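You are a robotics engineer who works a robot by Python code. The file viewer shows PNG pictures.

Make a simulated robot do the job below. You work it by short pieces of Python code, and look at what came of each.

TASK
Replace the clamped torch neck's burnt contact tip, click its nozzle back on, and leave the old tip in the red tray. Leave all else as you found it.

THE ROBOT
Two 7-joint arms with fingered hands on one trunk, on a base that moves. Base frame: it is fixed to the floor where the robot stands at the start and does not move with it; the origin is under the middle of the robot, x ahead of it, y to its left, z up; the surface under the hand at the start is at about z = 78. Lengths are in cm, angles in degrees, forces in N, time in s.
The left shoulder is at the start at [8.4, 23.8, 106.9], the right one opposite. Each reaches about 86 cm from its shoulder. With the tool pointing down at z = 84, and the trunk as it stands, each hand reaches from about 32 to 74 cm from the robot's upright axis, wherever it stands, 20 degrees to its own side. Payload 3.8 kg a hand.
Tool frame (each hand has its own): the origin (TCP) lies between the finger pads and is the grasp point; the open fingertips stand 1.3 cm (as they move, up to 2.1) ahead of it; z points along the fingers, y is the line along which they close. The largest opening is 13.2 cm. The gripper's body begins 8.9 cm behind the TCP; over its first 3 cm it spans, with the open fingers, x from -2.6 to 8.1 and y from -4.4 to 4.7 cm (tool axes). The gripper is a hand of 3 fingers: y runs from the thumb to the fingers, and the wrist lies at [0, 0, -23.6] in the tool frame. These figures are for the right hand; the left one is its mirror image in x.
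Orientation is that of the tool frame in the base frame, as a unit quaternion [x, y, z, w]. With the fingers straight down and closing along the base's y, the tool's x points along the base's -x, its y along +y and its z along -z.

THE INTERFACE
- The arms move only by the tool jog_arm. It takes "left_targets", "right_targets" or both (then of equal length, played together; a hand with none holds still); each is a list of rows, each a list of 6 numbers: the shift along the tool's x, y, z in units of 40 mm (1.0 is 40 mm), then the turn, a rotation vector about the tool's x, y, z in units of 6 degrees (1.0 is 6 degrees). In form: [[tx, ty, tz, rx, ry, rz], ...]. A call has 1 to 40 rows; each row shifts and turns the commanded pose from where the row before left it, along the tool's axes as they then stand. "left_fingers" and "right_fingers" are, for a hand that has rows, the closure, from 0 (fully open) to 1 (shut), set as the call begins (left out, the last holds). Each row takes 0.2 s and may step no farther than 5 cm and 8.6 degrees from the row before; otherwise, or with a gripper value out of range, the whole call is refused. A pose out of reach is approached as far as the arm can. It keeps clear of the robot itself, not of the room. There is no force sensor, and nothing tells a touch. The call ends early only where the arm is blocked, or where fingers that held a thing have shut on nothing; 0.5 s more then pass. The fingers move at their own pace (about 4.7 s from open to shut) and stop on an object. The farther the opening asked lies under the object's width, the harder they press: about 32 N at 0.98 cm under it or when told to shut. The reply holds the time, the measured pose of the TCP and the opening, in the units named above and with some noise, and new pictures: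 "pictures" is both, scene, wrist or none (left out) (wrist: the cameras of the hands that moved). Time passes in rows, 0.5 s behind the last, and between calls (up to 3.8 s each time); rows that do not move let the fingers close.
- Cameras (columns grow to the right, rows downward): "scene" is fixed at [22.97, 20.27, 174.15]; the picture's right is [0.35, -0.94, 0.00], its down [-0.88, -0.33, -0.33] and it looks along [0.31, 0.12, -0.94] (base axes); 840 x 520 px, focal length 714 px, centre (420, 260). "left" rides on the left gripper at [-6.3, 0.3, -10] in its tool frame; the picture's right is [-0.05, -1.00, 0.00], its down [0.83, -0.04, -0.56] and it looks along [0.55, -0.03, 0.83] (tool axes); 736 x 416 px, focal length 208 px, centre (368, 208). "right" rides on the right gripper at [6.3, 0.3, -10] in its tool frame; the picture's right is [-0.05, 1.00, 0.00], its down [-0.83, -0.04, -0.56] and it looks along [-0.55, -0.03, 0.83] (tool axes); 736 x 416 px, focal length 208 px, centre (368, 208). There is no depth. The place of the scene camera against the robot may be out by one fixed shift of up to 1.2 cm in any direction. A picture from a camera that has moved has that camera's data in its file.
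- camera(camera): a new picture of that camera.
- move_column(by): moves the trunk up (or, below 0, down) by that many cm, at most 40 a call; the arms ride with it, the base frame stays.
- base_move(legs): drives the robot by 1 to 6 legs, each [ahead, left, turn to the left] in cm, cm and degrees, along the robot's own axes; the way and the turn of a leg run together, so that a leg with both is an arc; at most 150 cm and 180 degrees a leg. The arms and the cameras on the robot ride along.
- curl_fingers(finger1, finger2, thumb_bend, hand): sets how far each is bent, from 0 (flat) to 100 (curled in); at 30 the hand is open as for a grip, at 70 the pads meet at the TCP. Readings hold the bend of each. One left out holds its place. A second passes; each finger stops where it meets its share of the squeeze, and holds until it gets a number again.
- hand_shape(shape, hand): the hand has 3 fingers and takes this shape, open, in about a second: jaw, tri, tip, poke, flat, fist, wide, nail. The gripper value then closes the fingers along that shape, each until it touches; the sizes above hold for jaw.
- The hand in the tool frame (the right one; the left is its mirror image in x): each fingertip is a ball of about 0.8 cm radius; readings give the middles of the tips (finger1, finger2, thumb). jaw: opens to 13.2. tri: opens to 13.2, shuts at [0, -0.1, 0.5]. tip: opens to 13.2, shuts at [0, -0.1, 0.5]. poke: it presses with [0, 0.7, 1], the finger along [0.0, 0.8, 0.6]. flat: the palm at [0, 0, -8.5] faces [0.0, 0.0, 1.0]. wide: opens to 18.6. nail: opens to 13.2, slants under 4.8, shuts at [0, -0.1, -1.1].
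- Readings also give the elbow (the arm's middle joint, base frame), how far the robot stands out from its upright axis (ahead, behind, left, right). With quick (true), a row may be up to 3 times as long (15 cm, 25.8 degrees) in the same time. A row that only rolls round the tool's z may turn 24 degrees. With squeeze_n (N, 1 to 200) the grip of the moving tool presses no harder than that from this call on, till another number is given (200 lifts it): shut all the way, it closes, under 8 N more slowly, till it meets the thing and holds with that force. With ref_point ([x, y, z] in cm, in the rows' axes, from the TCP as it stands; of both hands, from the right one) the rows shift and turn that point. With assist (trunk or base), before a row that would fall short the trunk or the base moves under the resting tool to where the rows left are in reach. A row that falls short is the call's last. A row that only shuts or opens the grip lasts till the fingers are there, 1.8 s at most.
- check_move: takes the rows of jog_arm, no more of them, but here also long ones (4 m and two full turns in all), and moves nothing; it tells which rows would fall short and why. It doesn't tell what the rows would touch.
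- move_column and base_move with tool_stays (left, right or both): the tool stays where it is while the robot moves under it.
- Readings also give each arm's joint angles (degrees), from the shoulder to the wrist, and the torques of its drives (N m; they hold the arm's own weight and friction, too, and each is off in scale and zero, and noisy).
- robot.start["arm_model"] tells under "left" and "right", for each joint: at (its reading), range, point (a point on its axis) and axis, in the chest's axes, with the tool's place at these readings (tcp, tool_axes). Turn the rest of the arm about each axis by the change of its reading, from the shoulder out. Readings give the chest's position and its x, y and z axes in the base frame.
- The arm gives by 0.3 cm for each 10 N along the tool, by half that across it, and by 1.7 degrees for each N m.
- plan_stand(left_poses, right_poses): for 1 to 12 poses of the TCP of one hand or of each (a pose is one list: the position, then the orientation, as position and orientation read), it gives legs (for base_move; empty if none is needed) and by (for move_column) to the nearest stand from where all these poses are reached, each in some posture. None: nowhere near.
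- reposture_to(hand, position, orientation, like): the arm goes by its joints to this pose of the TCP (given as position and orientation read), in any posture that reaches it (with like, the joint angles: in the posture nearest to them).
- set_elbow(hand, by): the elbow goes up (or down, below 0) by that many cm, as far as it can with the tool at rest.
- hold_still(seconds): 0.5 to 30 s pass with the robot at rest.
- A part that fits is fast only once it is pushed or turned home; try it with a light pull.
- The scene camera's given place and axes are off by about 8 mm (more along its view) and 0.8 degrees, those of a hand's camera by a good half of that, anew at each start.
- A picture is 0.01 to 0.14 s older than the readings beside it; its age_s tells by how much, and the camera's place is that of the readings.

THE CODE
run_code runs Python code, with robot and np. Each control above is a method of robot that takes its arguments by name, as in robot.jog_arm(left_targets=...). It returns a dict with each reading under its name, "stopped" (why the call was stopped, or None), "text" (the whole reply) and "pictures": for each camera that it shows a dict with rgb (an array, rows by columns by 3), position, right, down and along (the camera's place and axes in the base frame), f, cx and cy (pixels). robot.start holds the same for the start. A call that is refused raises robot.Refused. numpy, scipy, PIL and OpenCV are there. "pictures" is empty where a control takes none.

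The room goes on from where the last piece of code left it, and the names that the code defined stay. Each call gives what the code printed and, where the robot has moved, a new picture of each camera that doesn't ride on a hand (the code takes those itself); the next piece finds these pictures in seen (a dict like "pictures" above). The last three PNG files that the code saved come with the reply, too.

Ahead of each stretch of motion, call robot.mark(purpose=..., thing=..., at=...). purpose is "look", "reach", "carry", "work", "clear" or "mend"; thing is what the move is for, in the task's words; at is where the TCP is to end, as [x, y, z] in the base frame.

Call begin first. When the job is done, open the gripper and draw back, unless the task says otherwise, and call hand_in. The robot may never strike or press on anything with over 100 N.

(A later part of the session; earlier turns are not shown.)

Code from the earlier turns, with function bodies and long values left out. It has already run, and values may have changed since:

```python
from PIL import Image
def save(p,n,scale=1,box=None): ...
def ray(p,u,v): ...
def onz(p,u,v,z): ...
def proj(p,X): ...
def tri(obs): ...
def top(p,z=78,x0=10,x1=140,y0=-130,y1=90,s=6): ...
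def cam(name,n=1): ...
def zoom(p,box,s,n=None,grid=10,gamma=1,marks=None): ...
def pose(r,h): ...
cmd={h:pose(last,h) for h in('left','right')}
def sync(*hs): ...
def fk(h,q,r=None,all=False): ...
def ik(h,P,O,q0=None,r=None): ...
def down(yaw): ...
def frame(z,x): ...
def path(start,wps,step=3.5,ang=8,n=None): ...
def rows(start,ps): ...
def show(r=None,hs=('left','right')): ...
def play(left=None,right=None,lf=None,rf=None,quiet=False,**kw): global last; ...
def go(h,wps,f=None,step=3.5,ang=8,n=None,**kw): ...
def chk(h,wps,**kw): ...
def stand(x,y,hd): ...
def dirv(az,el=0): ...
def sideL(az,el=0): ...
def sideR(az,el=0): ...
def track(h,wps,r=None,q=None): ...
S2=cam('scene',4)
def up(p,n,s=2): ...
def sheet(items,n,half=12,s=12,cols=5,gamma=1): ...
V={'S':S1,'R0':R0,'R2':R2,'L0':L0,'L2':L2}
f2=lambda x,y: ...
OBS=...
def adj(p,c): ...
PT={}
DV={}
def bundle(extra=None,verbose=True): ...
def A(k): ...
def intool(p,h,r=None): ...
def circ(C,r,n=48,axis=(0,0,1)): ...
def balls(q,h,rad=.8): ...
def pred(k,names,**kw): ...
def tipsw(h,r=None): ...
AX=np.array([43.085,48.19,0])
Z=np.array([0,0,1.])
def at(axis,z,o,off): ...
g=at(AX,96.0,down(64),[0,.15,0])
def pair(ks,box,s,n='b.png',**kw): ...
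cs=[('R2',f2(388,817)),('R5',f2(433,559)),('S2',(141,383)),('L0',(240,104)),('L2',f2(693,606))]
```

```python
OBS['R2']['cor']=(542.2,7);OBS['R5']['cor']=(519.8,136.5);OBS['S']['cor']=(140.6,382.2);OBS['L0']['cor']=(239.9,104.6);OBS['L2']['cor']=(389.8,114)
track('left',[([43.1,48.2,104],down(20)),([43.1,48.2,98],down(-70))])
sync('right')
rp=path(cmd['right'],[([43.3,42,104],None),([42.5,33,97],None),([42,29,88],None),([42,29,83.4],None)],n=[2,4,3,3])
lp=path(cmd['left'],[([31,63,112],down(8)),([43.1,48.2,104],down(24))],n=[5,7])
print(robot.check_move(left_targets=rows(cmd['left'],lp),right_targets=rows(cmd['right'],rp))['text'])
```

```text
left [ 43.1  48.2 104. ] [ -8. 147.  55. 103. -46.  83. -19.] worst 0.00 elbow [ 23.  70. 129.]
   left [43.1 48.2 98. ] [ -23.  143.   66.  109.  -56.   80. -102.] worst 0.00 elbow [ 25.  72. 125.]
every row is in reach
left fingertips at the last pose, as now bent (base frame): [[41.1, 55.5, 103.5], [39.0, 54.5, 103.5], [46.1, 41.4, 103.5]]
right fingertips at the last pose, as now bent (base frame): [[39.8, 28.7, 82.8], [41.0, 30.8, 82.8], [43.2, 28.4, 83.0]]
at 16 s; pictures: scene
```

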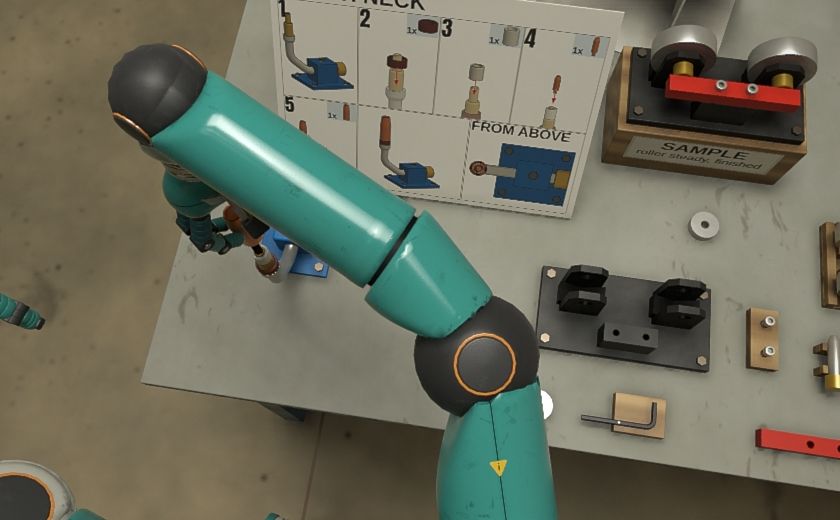

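```python
robot.mark(purpose='carry',thing='nozzle',at=[42,29,82.4])
last=robot.hand_shape(shape='tip',hand='left');show(last,['left'])
play(left=lp,right=rp,lf=0.8)
V['R10']=cam('right',3)
go('right',[([42,29,82.4],None)],n=[4]);show(last,['left'])
V['R11']=cam('right',3);V['L3']=cam('left',4)
up(V['R11'],'R.png');up(V['L3'],'L.png');pair(['R10','R11'],(310,100,440,260),6,gamma=.8)
```

```text
t 16.4 stopped None chest [4.17, 29.96, 107.25] base [0.04, 29.8, 0.4]
left [ 26.1   65.26 113.36] err [ 0.05  0.01 -0.1 ] rot err [0. 0. 0.] gap 13.15 bend [30.0, 30.0, 30.0]
   tips [[-1.17, 7.43, 0.57], [1.23, 7.37, 0.48], [0.03, -7.54, 0.41]] 
   q [77.8, 137.7, -13.6, 118.6, -36.1, 106.6, -57.6] tau [1.01, 5.33, 3.44, -4.33, -0.02, -0.05, -0.04] elbow [1.76, 78.71, 126.19]
t 19.3 stopped None chest [4.08, 29.88, 107.42] base [0.05, 29.8, 0.4]
left [ 43.23  48.29 104.06] err [0.13 0.09 0.06] rot err [-0.184  0.312  0.013] gap 2.63 bend [63.0, 63.0, 62.0]
   tips [[-1.17, 2.06, 0.47], [1.14, 2.0, 0.64], [-0.11, -2.31, 0.42]] 
   q [-8.8, 146.8, 55.9, 102.2, -45.9, 83.3, -15.5] tau [10.33, 1.45, 4.54, -3.86, -0.08, -0.12, -0.02] elbow [22.4, 70.01, 129.16]
right [41.88 29.01 83.43] err [-0.12  0.01  0.03] rot err [0. 0. 0.] gap 1.67 bend [65.0, 65.0, 65.0]
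   tips [[1.18, 1.64, 0.49], [-1.18, 1.56, 0.48], [0.0, -1.46, 0.34]] 
   q [113.0, 43.0, -77.8, 110.9, 91.1, -85.7, -61.3] tau [13.66, 2.82, 7.02, -0.58, 0.15, 0.04, -0.2] elbow [40.33, -0.69, 109.3]
t 20.7 stopped None chest [4.11, 29.91, 107.2] base [0.04, 29.8, 0.4]
right [41.82 29.01 82.36] err [-0.18  0.01 -0.04] rot err [0. 0. 0.] gap 1.73 bend [65.0, 66.0, 65.0]
   tips [[1.18, 1.64, 0.49], [-1.13, 1.47, 0.5], [-0.01, -1.6, 0.31]] 
   q [112.1, 42.5, -78.5, 110.7, 89.8, -85.1, -61.3] tau [13.62, 3.27, 7.33, -0.36, 0.11, -0.03, -0.18] elbow [40.54, -0.74, 108.76]
t 20.7 stopped None chest [4.11, 29.91, 107.2] base [0.04, 29.8, 0.4]
left [ 43.19  48.32 104.04] err [0.09 0.12 0.04] rot err [-0.272  0.177  0.013] gap 2.68 bend [63.0, 63.0, 62.0]
   tips [[-1.17, 2.06, 0.47], [1.14, 2.0, 0.64], [-0.11, -2.31, 0.42]] 
   q [-8.4, 146.6, 55.7, 102.4, -45.9, 83.2, -15.6] tau [10.02, 2.06, 4.63, -4.22, -0.02, -0.04, -0.05] elbow [22.52, 70.0, 129.04]
at 21 s; pictures: scene, R.png, L.png, b.png
```

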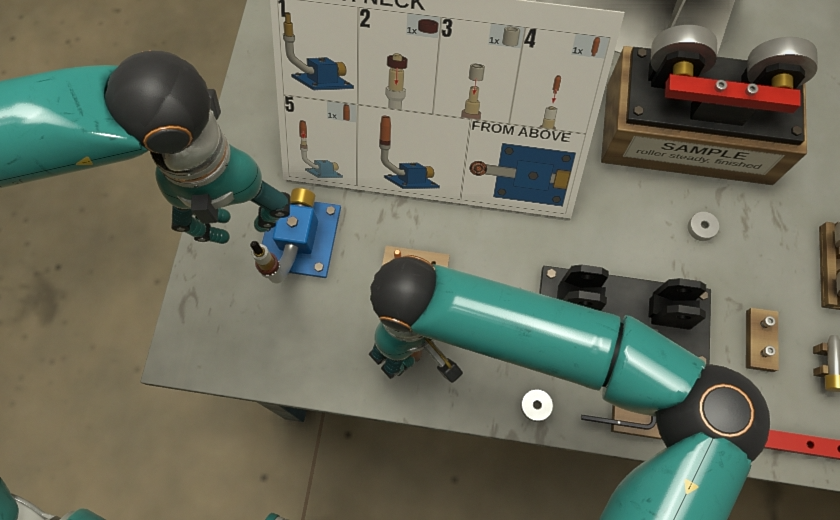

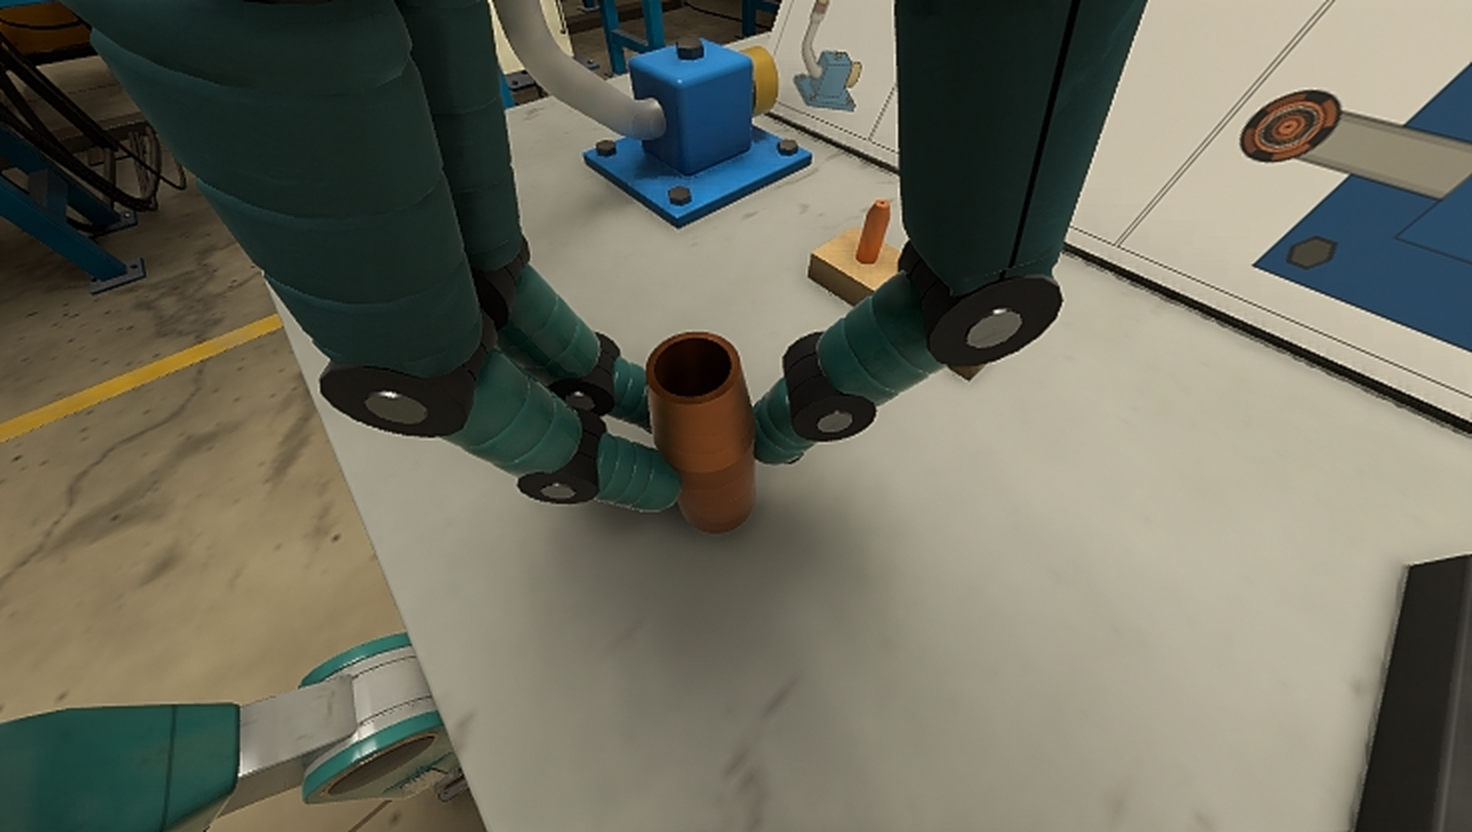

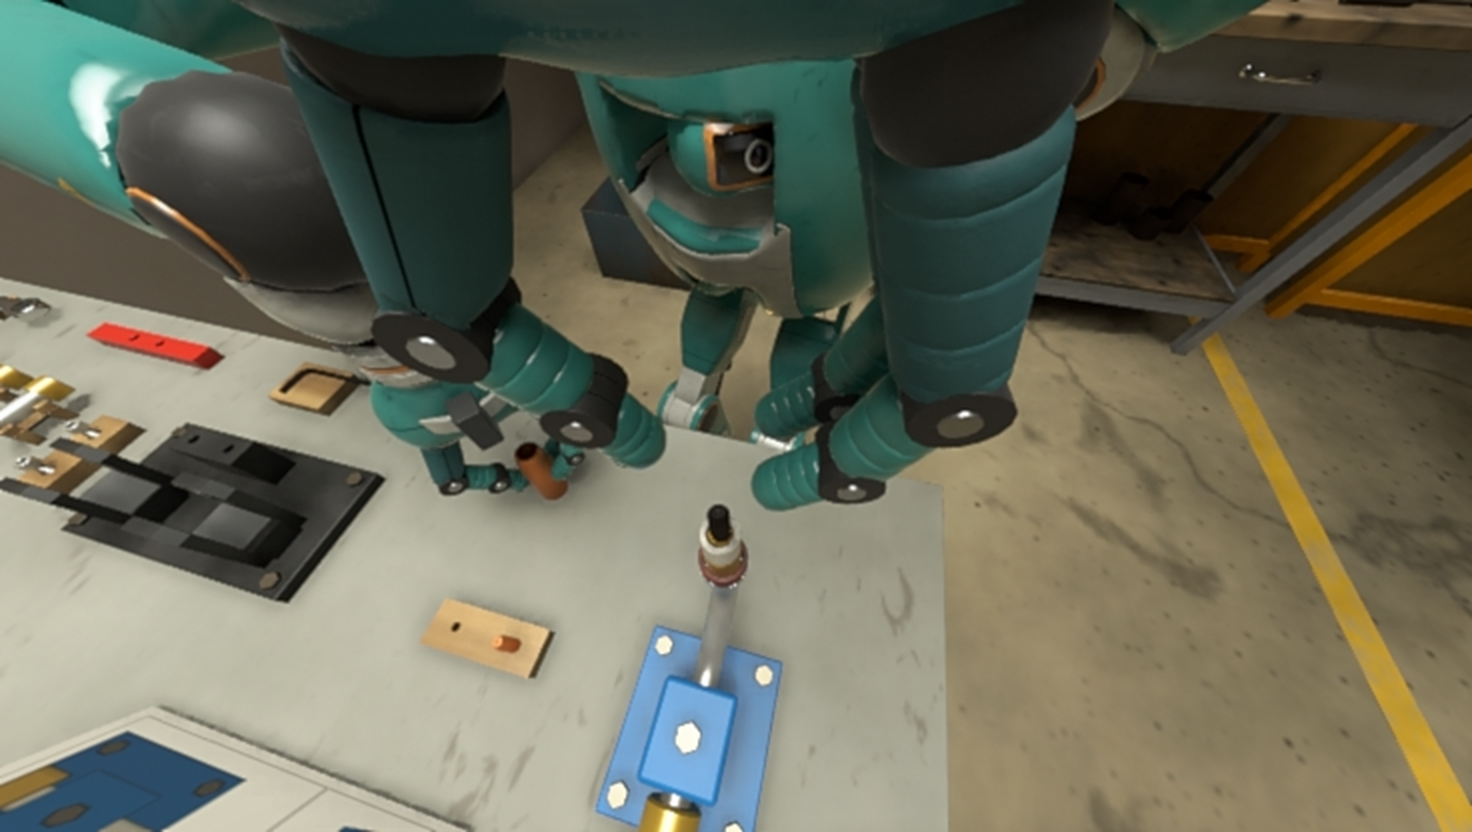

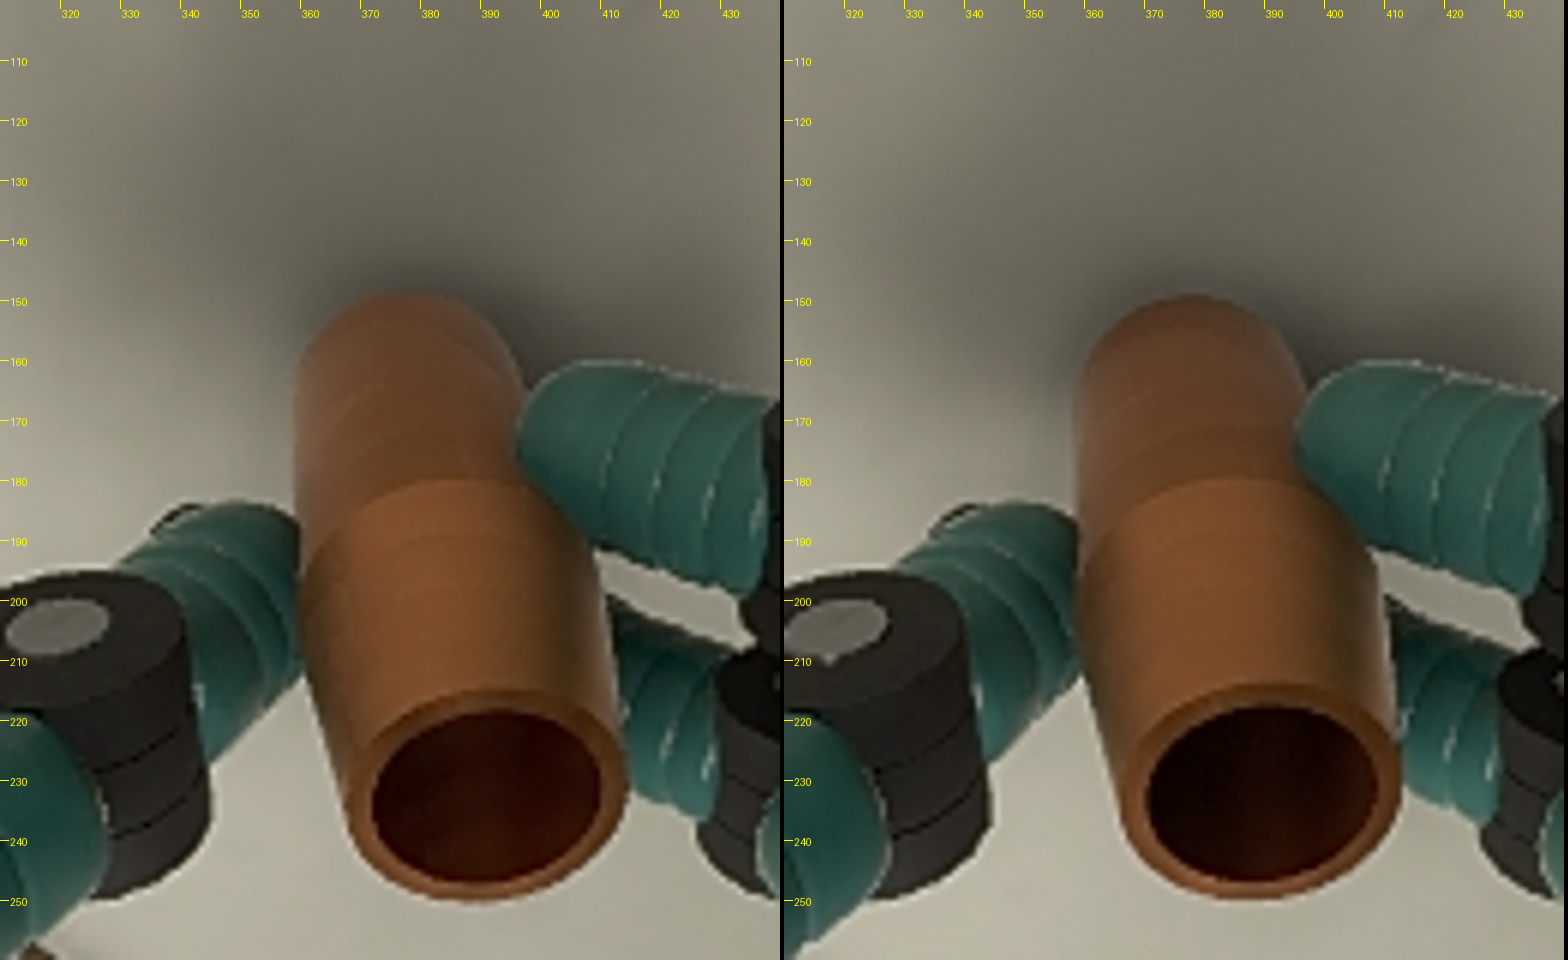

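```python
bundle(verbose=False)
o1=dict(cb=f2(691,46),pb1=f2(680,193),pb2=f2(788,145),pb3=f2(606,145),tip=f2(882,203))
o2=dict(cb=f2(687.5,737.5),pb1=f2(664,645.5),pb2=f2(617,795),pb3=f2(764.5,676),hole=f2(456,626.5),tip=f2(499,642),kb1=f2(353.5,479),kb2=f2(269.5,580),old=f2(718.5,513),cor=f2(943,485))
sheet([('R11 '+n,V['R11'],uv) for n,uv in o1.items()]+[('L3 '+n,V['L3'],uv) for n,uv in o2.items()],'a.png',half=10,s=14,cols=5,gamma=.7)
```

```text
S [ 0.361 -0.568  0.969 -0.129 -0.494 -0.4    0.011] +- [0.251 0.252 0.417 0.179 0.191 0.159 0.292]
R [-0.535  0.016  0.825 -0.332 -0.16   0.096  0.188] +- [0.066 0.178 0.271 0.131 0.121 0.118 0.251]
L [-0.262  0.276 -0.355 -0.068  0.032 -0.235 -0.082] +- [0.173 0.245 0.305 0.286 0.153 0.157 0.298]
cb [51.476 50.059 84.263] +- [0.103 0.087 0.344]
cor [24.947 61.17  78.454] +- [0.093 0.116 0.348]
hole [54.221 30.633 79.705] +- [0.108 0.109 0.329]
kb1 [49.628 13.008 80.227] +- [0.124 0.122 0.334]
kb2 [58.512 14.992 80.238] +- [0.134 0.13  0.34 ]
noz [43.082 48.199 98.768] +- [0.066 0.066 0.317]
old [43.085 48.185 98.562] +- [0.066 0.066 0.319]
pb1 [48.038 45.352 79.476] +- [0.096 0.089 0.344]
pb2 [56.515 47.267 79.388] +- [0.137 0.099 0.369]
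pb4 [54.877 54.695 79.361] +- [0.167 0.116 0.431]
tip [53.126 35.519 82.274] +- [0.106 0.1   0.336]
wash [40.968 11.175 79.737] +- [0.12  0.116 0.33 ]
at 21 s; pictures: a.png
```

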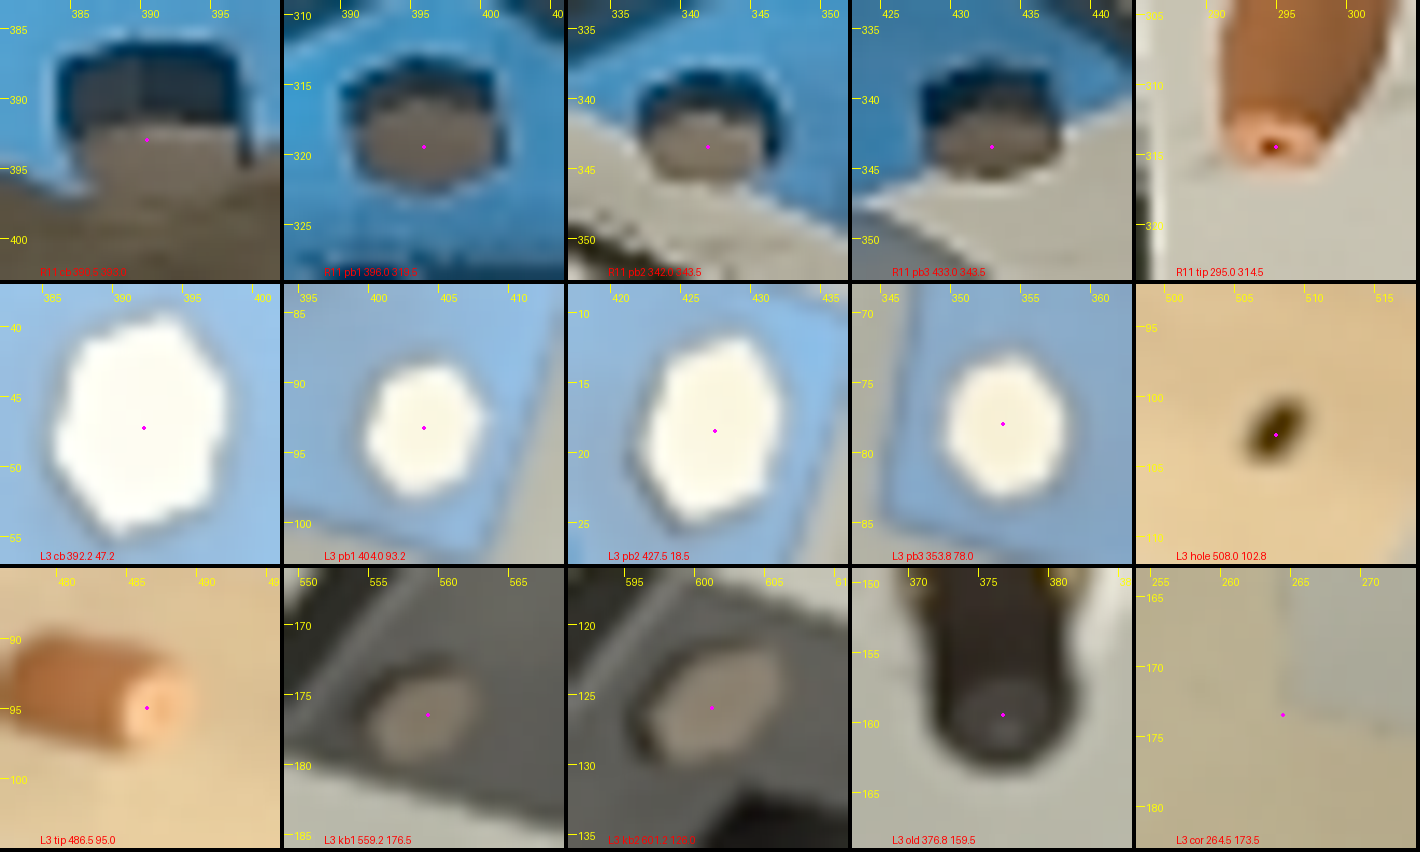

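```python
OBS['R11']=dict(cb=(390.7,394.4),pb1=(396,319.7),pb2=(341.9,343.7),pb3=(433.2,343.5),tip=(294.7,314.4))
OBS['L3']=dict(cb=(392,47),pb1=(404,93.4),pb2=(427.5,18.3),pb3=(353.9,78.2),hole=(508,102.4),tip=(487.4,95.3),kb1=(559.1,176.7),kb2=(601.5,125.9),old=(377,160.3),cor=(264.7,173))
bundle()
print('nozzle bottom over table',PT['noz'][2]-7-(95.95-82.36)-PT['cor'][2])
O_=PT['old'];T_=PT['tip']
q=A('L3');zoom(q,(310,110,450,220),10,'a.png',gamma=.7,marks=np.vstack([balls(q,'left'),proj(q,circ(O_-.6*Z,.45,24)),proj(q,circ(O_-2.6*Z,.45,24)),proj(q,circ(O_-2.6*Z,.9)),proj(q,circ(O_-6.8*Z,1.25))]))
q=A('R11');zoom(q,(280,260,340,325),14,'b.png',gamma=.8,marks=np.vstack([proj(q,circ(T_,.3,24)),proj(q,circ(T_-.6*Z,.45,24)),proj(q,circ(T_-2.6*Z,.45,24))]))
```

```text
S rms 0.12 worst pb4 0.22 [ 0.003 -0.002  0.002 -0.005 -0.018 -0.01 ]
R0 rms 0.13 worst cb 0.24 [-0.004 -0.009 -0.018  0.05   0.054  0.051]
R2 rms 0.15 worst noz 0.31 [-0.037  0.037  0.048 -0.024 -0.026  0.044]
L0 rms 0.11 worst wash 0.15 [ 0.013  0.026 -0.009 -0.048  0.026  0.051]
L2 rms 0.17 worst cor 0.32 [ 0.003 -0.046 -0.007  0.155 -0.025 -0.028]
R3 rms 0.10 worst wash 0.24 [ 0.033 -0.014 -0.024  0.028 -0.023 -0.029]
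R4 rms 0.10 worst tip 0.26 [ 0.01  -0.018  0.    -0.023  0.032 -0.021]
R5 rms 0.11 worst hole 0.24 [-0.017  0.01   0.035 -0.049 -0.037  0.013]
R11 rms 0.15 worst pb1 0.26 [ 0.003 -0.004 -0.027 -0.003 -0.006 -0.046]
L3 rms 0.12 worst tip 0.26 [-0.031  0.029  0.014 -0.061  0.018 -0.036]
S [ 0.699 -0.7    0.987 -0.197 -0.739 -0.392  0.034] +- [0.227 0.234 0.408 0.162 0.168 0.15  0.292]
R [-0.531  0.036  0.853 -0.297 -0.085  0.145  0.293] +- [0.062 0.175 0.269 0.108 0.102 0.104 0.249]
L [-0.732  0.524 -0.137  0.22   0.254 -0.178 -0.046] +- [0.086 0.193 0.264 0.155 0.118 0.127 0.267]
cb [51.436 50.095 84.363] +- [0.067 0.073 0.319]
cor [24.877 61.441 78.162] +- [0.083 0.087 0.324]
hole [54.224 30.73  79.648] +- [0.079 0.08  0.321]
kb1 [49.652 13.096 80.126] +- [0.097 0.086 0.328]
kb2 [58.53  15.091 80.119] +- [0.101 0.093 0.329]
noz [43.108 48.238 98.759] +- [0.057 0.06  0.312]
old [43.12  48.229 98.532] +- [0.057 0.06  0.312]
pb1 [48.046 45.432 79.485] +- [0.066 0.075 0.318]
pb2 [56.46  47.329 79.459] +- [0.075 0.081 0.323]
pb3 [46.395 52.869 79.477] +- [0.072 0.081 0.323]
pb4 [54.771 54.718 79.578] +- [0.134 0.105 0.398]
tip [53.104 35.608 82.264] +- [0.07  0.075 0.315]
wash [40.989 11.26  79.641] +- [0.096 0.084 0.327]
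nozzle bottom over table 0.007421299511335633
at 21 s; pictures: a.png, b.png
```

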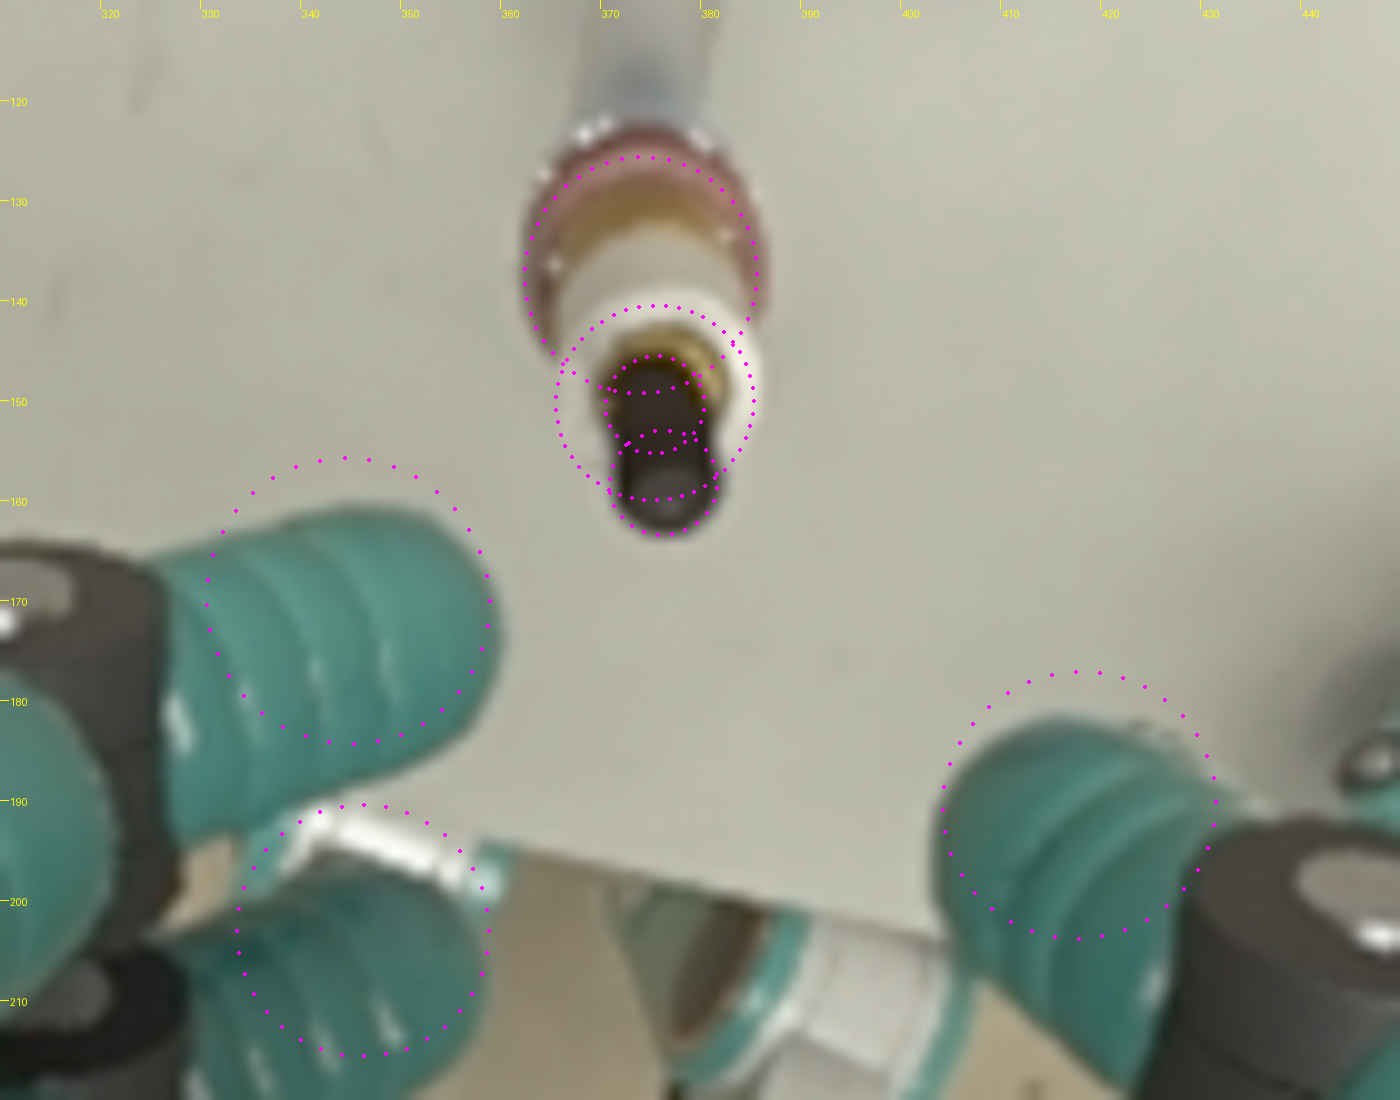

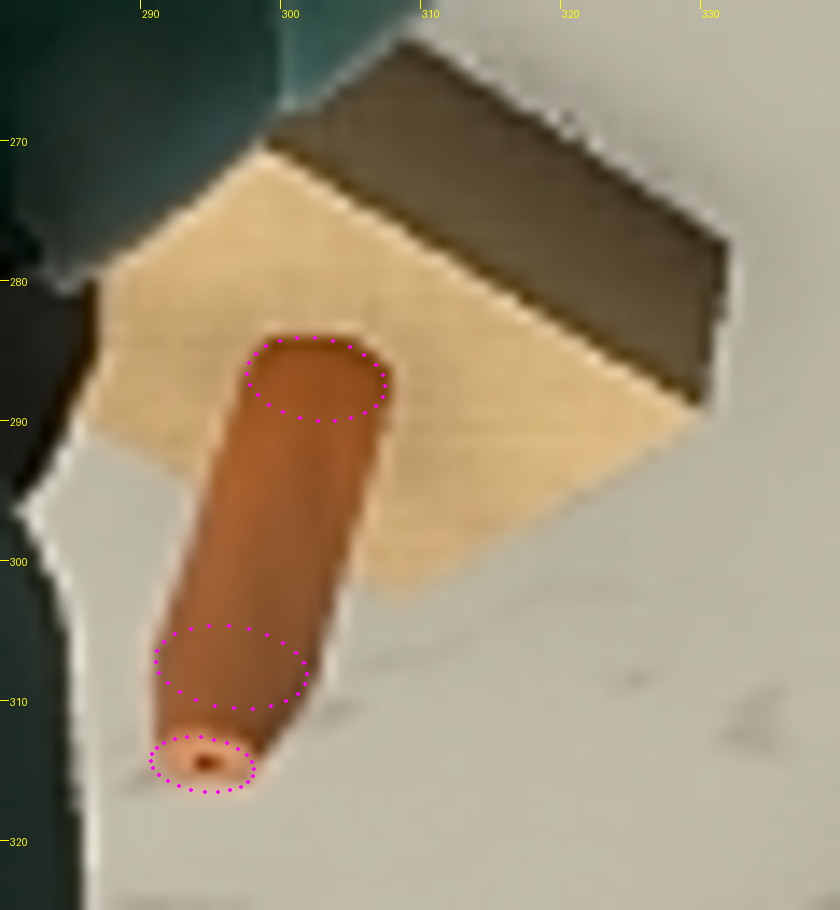

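```python
AX=np.array([43.12,48.23,0]);NZ=pose(last,'right')
robot.mark(purpose='clear',thing='nozzle',at=[42,29,88.5])
go('right',[cmd['right']],f=0.72,n=[1],quiet=True)
p=cmd['right'][0]+down(64).apply([0,.3,0])
go('right',[(p+1.5*Z,None),(p+6*Z,None)],n=[2,2],quiet=True);V['R12']=cam('right',3)
robot.mark(purpose='reach',thing='burnt contact tip',at=[42.8,47.95,97.55])
rp=path(cmd['right'],[at(PT['tip'],94,down(128),[0,.45,0])],n=[10])
lp=path(cmd['left'],[at(AX,100.6,down(-52),[0,.45,0])],n=[10])
play(left=lp,right=rp)
V['R13']=cam('right',3);V['L4']=cam('left',4);up(V['R13'],'R.png');up(V['L4'],'L.png');up(V['R12'],'b.png',1)
```

```text
t 26.2 stopped None chest [4.02, 29.94, 107.33] base [0.04, 29.8, 0.4]
left [ 42.73  48.   100.58] err [-0.035  0.047 -0.02 ] rot err [ 0.103 -0.05   0.152] gap 2.68 bend [63.0, 63.0, 62.0]
   tips [[-1.17, 2.06, 0.47], [1.14, 2.0, 0.64], [-0.11, -2.31, 0.42]] 
   q [-21.9, 142.9, 69.2, 107.1, -55.0, 83.9, -84.2] tau [10.45, 1.44, 5.26, -3.76, 0.03, -0.08, 0.01] elbow [25.07, 72.01, 125.86]
right [53.35 35.85 94.  ] err [-0.109 -0.035  0.   ] rot err [ 0.256  0.003 -0.208] gap 3.67 bend [59.0, 59.0, 58.0]
   tips [[1.18, 2.57, 0.7], [-1.13, 2.72, 0.62], [-0.02, -2.8, 0.34]] 
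   q [123.8, 28.0, -70.6, 70.8, 96.3, -97.5, -147.2] tau [16.31, 4.43, 6.51, -0.39, 0.07, -0.02, -0.13] elbow [40.77, 8.85, 113.45]
at 26 s; pictures: scene, R.png, L.png, b.png
```

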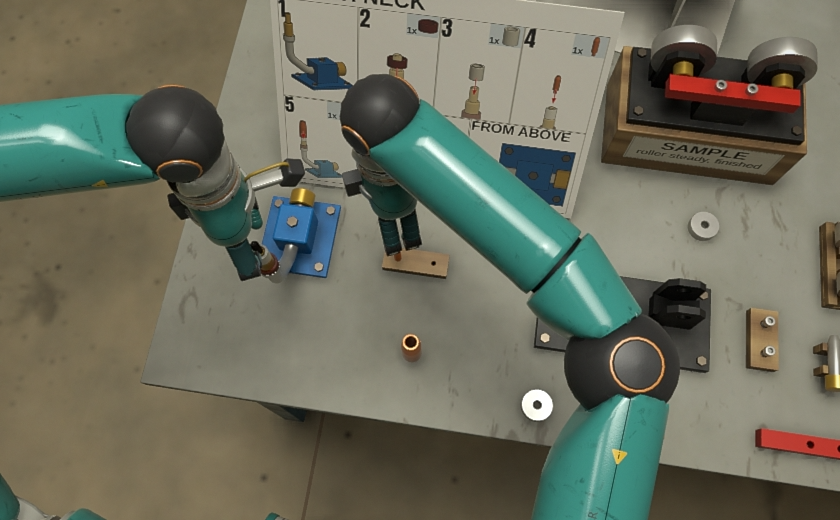

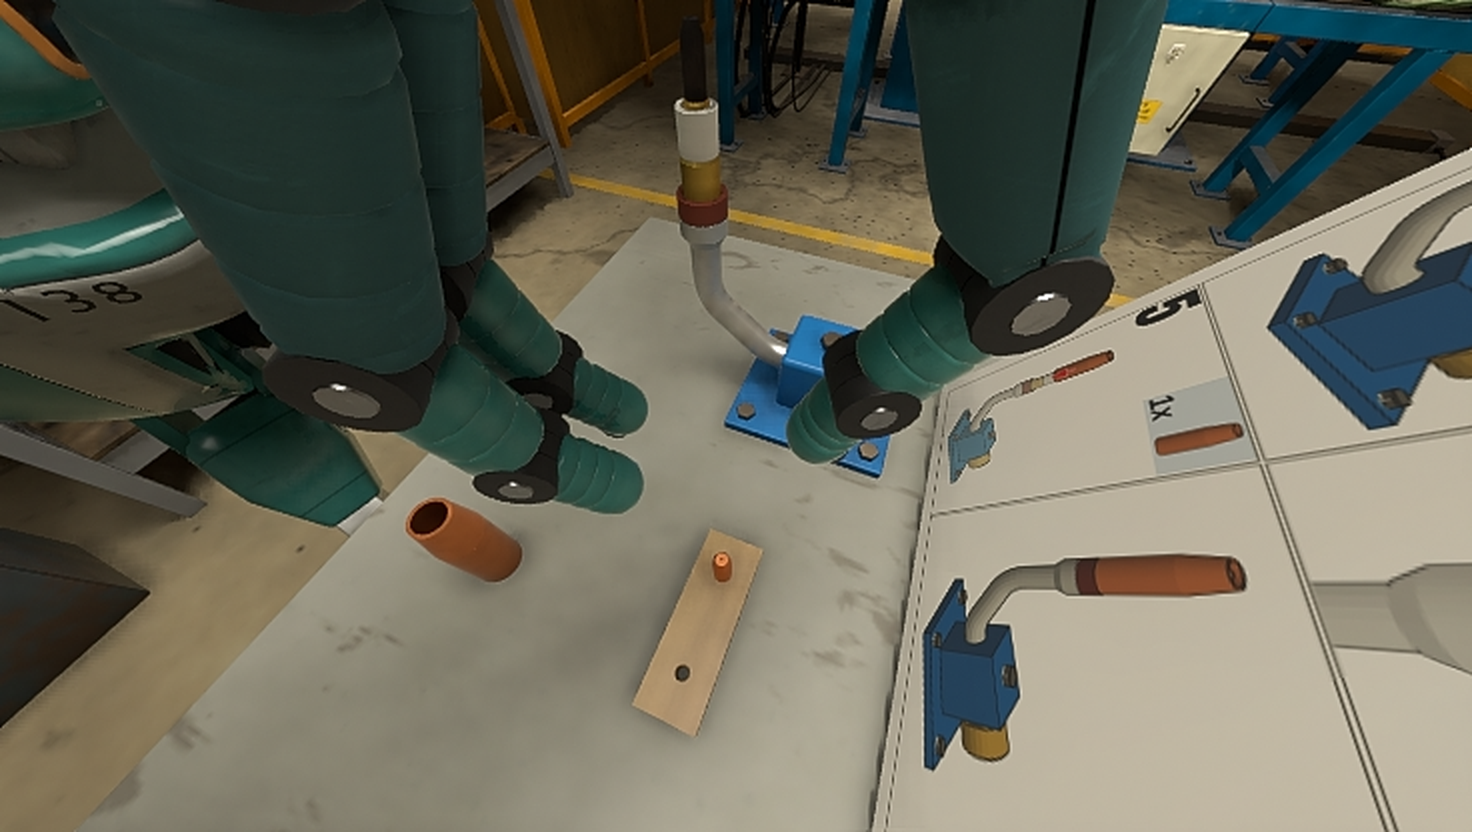

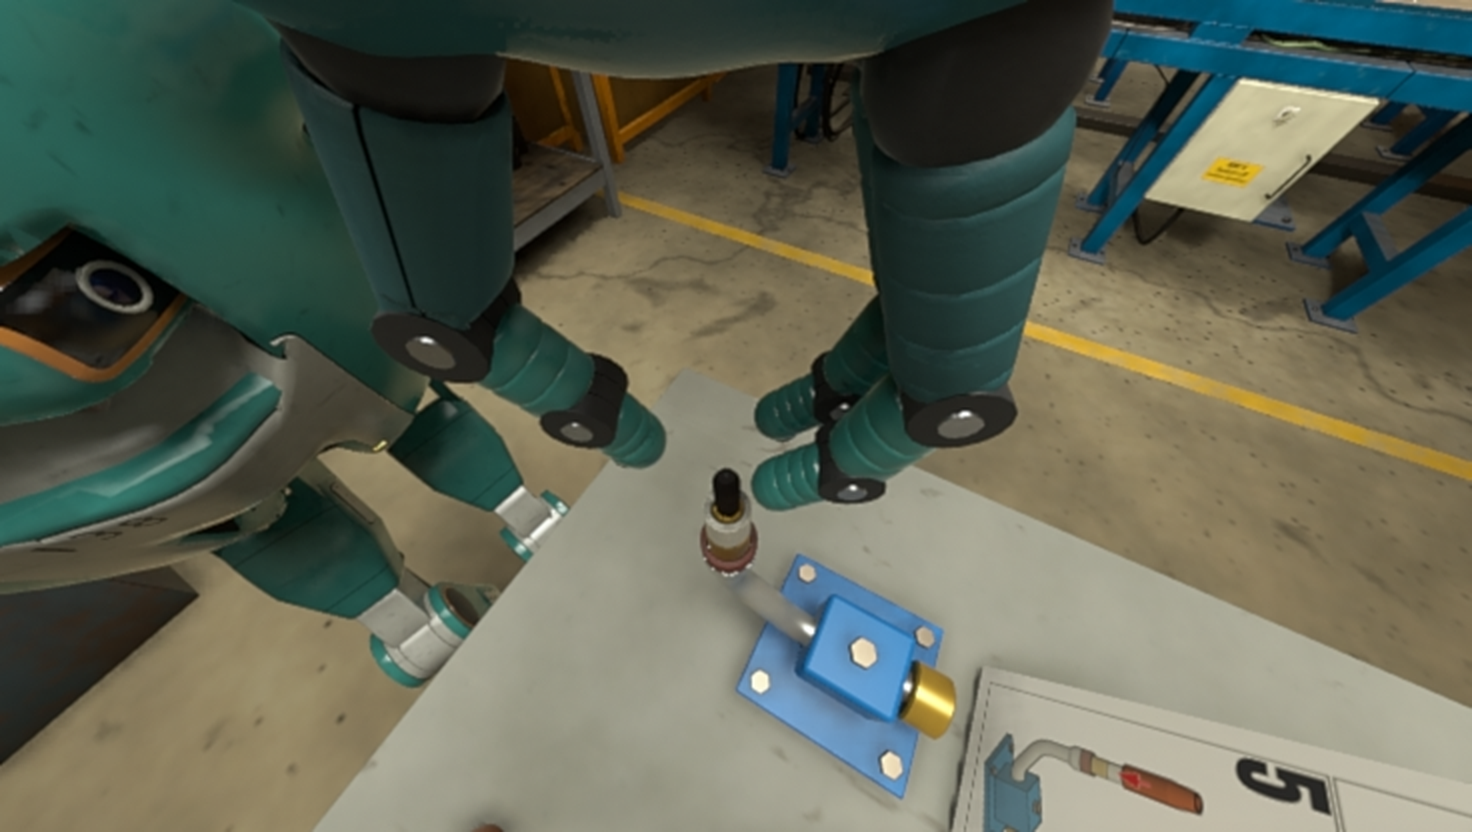

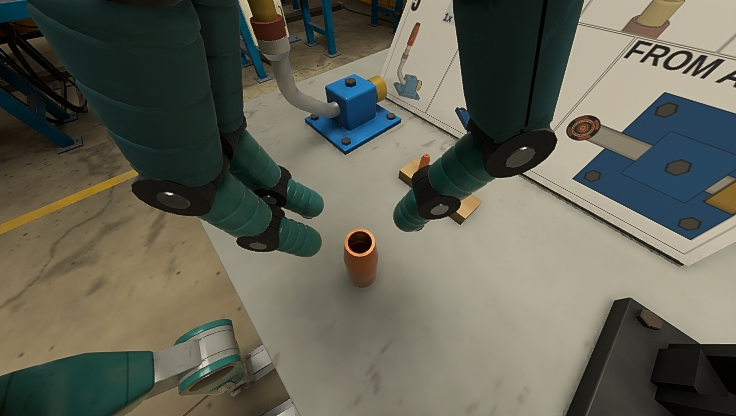

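```python
o1={n:tuple(proj(A('R13'),PT[n]).round(1)) for n in('pb1','pb2','tip','hole','cor','old')}
o2={n:tuple(proj(A('L4'),PT[n]).round(1)) for n in('pb1','pb2','pb3','pb4','cb','old')}
sheet([('R13 '+n,V['R13'],uv) for n,uv in o1.items()]+[('L4 '+n,V['L4'],uv) for n,uv in o2.items()],'a.png',half=10,s=14,cols=6,gamma=.6)
O_=PT['old'];q=A('R13')
zoom(q,(360,290,420,416),10,gamma=.5,grid=0,marks=np.vstack([proj(q,circ(O_-.6*Z,.49,24)),proj(q,circ(O_-2.6*Z,.49,24)),proj(q,circ(O_-2.8*Z,.9)),proj(q,circ(O_-6.8*Z,1.25))])).rotate(180).save('b.png')
```

```text
at 26 s; pictures: a.png, b.png
```

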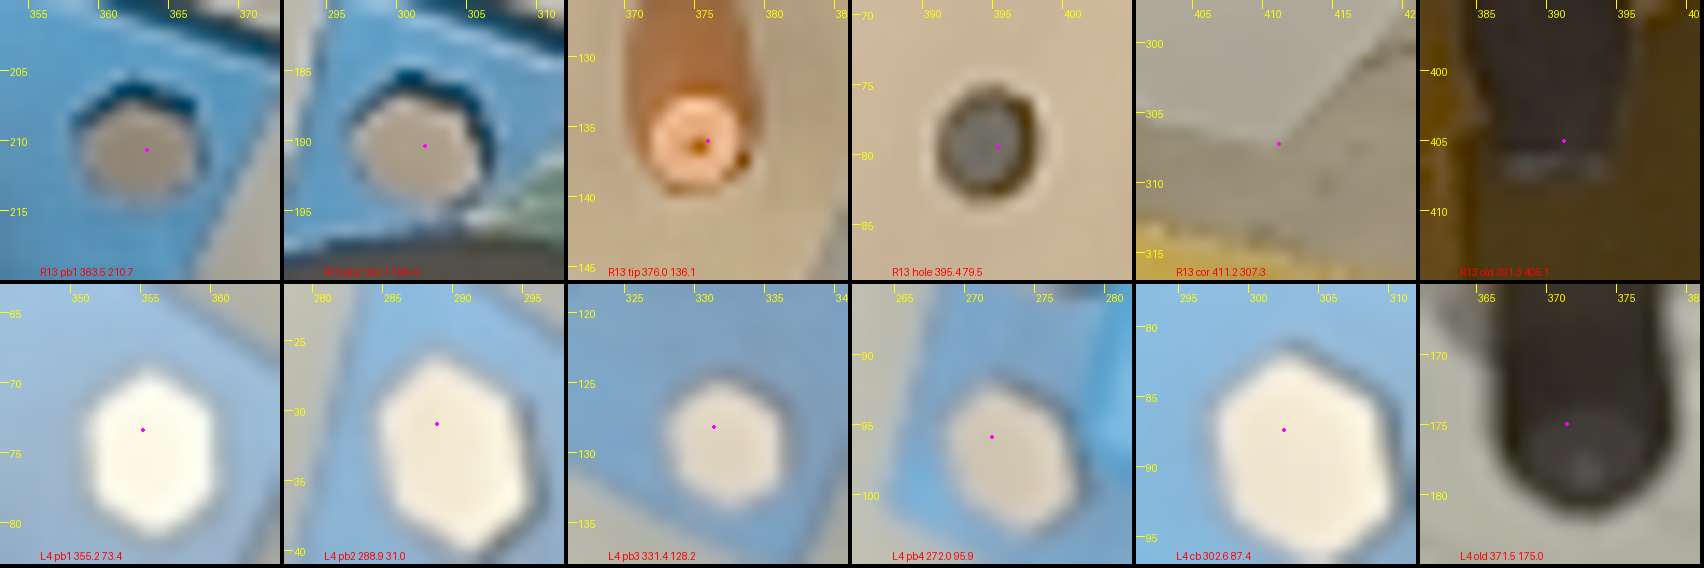

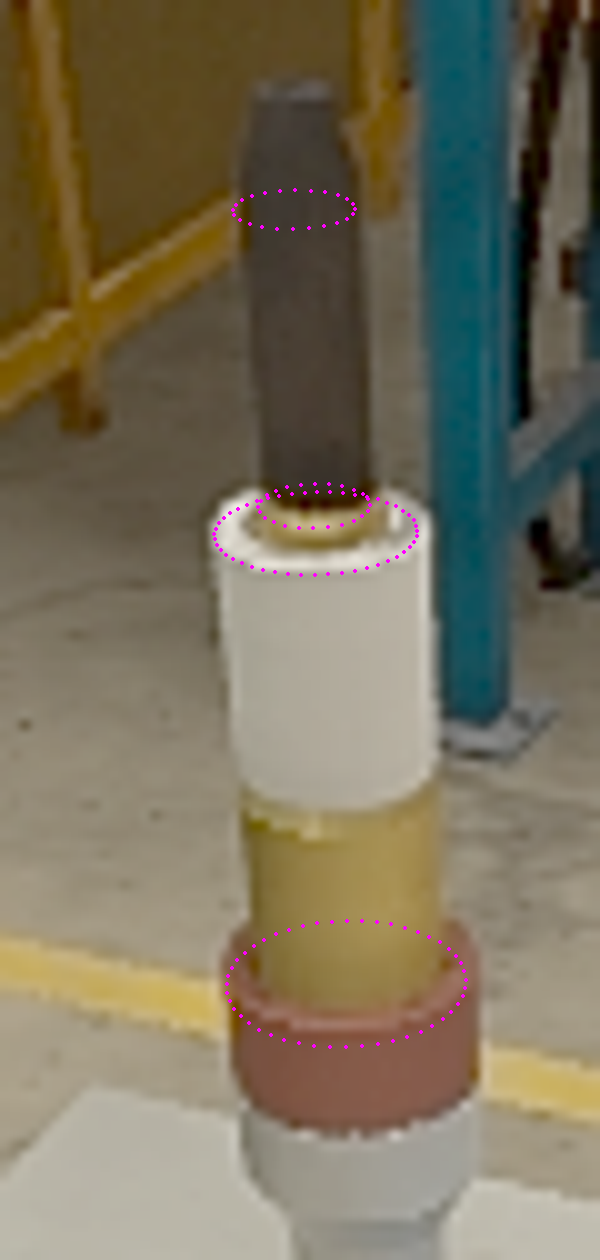

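```python
OBS['R13']=dict(pb1=(362.9,211.1),pb2=(301.5,190.9),tip=(375.2,136.4),hole=(394.7,79.3),cor=(411.1,307.4),old=(390.6,406.9))
OBS['L4']=dict(pb1=(355.8,75.1),pb2=(290,33.1),pb3=(332.3,129.4),pb4=(273.4,97.3),cb=(304,89.3),old=(372.7,178))
bundle()
AX=(PT['old']+PT['noz'])/2
def intool(h,X,r=None):
    p,o=pose(r or last,h);return o.inv().apply(np.array(X)-p)
def AD(k): return adj(A(k),DV[k]) if k in DV else A(k)
print('old in left tool (by camera)',intool('left',onz(A('L4'),372.7,178,PT['old'][2])),intool('left',PT['old']))
# nozzle in hand earlier
q=A('R6');X=onz(q,387.9,232.3,PT['noz'][2]);print('nozzle in tool',down(64).inv().apply(X-[43.46,48.24,95.95]))
```

```text
S rms 0.14 worst pb4 0.29 [ 0.002 -0.003  0.002 -0.007 -0.017 -0.01 ]
R0 rms 0.14 worst cb 0.29 [-0.005 -0.011 -0.023  0.061  0.07   0.042]
R2 rms 0.16 worst noz 0.31 [-0.024  0.032  0.031 -0.016 -0.019  0.031]
L0 rms 0.12 worst wash 0.17 [ 0.019  0.036 -0.004 -0.082  0.045  0.062]
L2 rms 0.15 worst cor 0.27 [ 0.007 -0.038 -0.006  0.123 -0.011 -0.013]
R3 rms 0.10 worst wash 0.23 [ 0.042 -0.029 -0.03   0.04  -0.027 -0.04 ]
R4 rms 0.11 worst tip 0.28 [ 0.017 -0.034 -0.001 -0.01   0.034 -0.023]
R5 rms 0.10 worst tip 0.22 [-0.031  0.041  0.037 -0.052 -0.037  0.019]
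R11 rms 0.15 worst pb1 0.24 [-0.003  0.012 -0.037 -0.034 -0.016 -0.049]
L3 rms 0.14 worst old 0.30 [-0.017  0.068  0.031 -0.049  0.033 -0.039]
R13 rms 0.07 worst hole 0.14 [-0.005 -0.007  0.033 -0.007 -0.01   0.031]
L4 rms 0.10 worst cb 0.19 [-0.023 -0.05  -0.022  0.033 -0.049 -0.022]
S [ 0.596 -0.788  1.005 -0.244 -0.714 -0.397  0.037] +- [0.205 0.213 0.406 0.149 0.155 0.145 0.292]
R [-0.477  0.053  0.929 -0.266 -0.094  0.15   0.174] +- [0.044 0.173 0.261 0.08  0.085 0.096 0.219]
L [-0.804  0.449 -0.17   0.171  0.24  -0.184 -0.025] +- [0.053 0.179 0.261 0.114 0.098 0.11  0.258]
cb [51.422 50.151 84.349] +- [0.044 0.045 0.313]
cor [24.868 61.502 78.146] +- [0.067 0.07  0.319]
hole [54.221 30.78  79.613] +- [0.05  0.049 0.314]
kb1 [49.645 13.156 80.11 ] +- [0.075 0.065 0.319]
kb2 [58.521 15.15  80.101] +- [0.078 0.069 0.319]
noz [43.103 48.297 98.768] +- [0.04  0.037 0.31 ]
old [43.111 48.291 98.554] +- [0.036 0.035 0.307]
pb1 [48.038 45.498 79.468] +- [0.042 0.044 0.313]
pb2 [56.444 47.392 79.453] +- [0.049 0.05  0.315]
pb3 [46.382 52.92  79.467] +- [0.048 0.053 0.316]
pb4 [54.75  54.761 79.561] +- [0.083 0.073 0.355]
tip [53.094 35.674 82.246] +- [0.044 0.045 0.31 ]
wash [40.985 11.319 79.618] +- [0.075 0.065 0.319]
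old in left tool (by camera) [0.067 0.436 2.027] [-0.009  0.476  2.027]
nozzle in tool [ 0.089  0.291 -2.818]
at 26 s; pictures: none, as the robot has not moved
```

```python
g=(cmd['left'][0]*[1,1,0]+97.55*Z,cmd['left'][1])
robot.mark(purpose='reach',thing='burnt contact tip',at=list(g[0]))
go('left',[g],n=[4]);V['L5']=cam('left',3)
go('left',[g],f=1,n=[2],squeeze_n=12)
V['L6']=cam('left',4);V['R14']=cam('right',4)
def duo(l,r,n='b.png',lb=(320,130,430,230),rb=(330,320,450,416)):
    ims=[zoom(V[k],lb,7,gamma=.6) for k in l]+[zoom(V[k],rb,7,gamma=.55,grid=0).rotate(180) for k in r]
    out=Image.new('RGB',(sum(i.width+4 for i in ims),max(i.height for i in ims)));x=0
    for i in ims: out.paste(i,(x,0));x+=i.width+4
    out.save(n)
duo(['L5'],[],'a.png');duo(['L6'],['R14'])
```

```text
t 27.4 stopped None chest [4.03, 29.94, 107.33] base [0.04, 29.8, 0.4]
left [42.75 48.11 97.58] err [-0.015  0.157  0.03 ] rot err [0.153 0.053 0.152] gap 2.68 bend [63.0, 63.0, 62.0]
   tips [[-1.17, 2.06, 0.47], [1.14, 2.0, 0.64], [-0.11, -2.31, 0.42]] 
   q [-23.9, 143.0, 67.1, 109.9, -57.4, 79.4, -83.1] tau [10.13, 0.68, 5.12, -3.61, -0.05, -0.11, -0.09] elbow [25.1, 72.02, 125.09]
t 29.1 stopped None chest [4.04, 29.93, 107.32] base [0.04, 29.8, 0.4]
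left [42.76 48.09 97.59] err [-0.005  0.137  0.04 ] rot err [ 0.103 -0.05   0.152] gap 0.07 bend [70.0, 71.0, 71.0]
   tips [[-1.25, 0.92, 0.52], [1.13, 0.54, 0.35], [0.02, -0.66, 0.29]] 
   q [-23.9, 143.0, 67.1, 109.9, -57.3, 79.4, -83.1] tau [10.17, 1.1, 5.21, -3.11, -0.11, 0.1, -0.01] elbow [25.1, 72.02, 125.09]
at 29 s; pictures: scene, a.png, b.png
```

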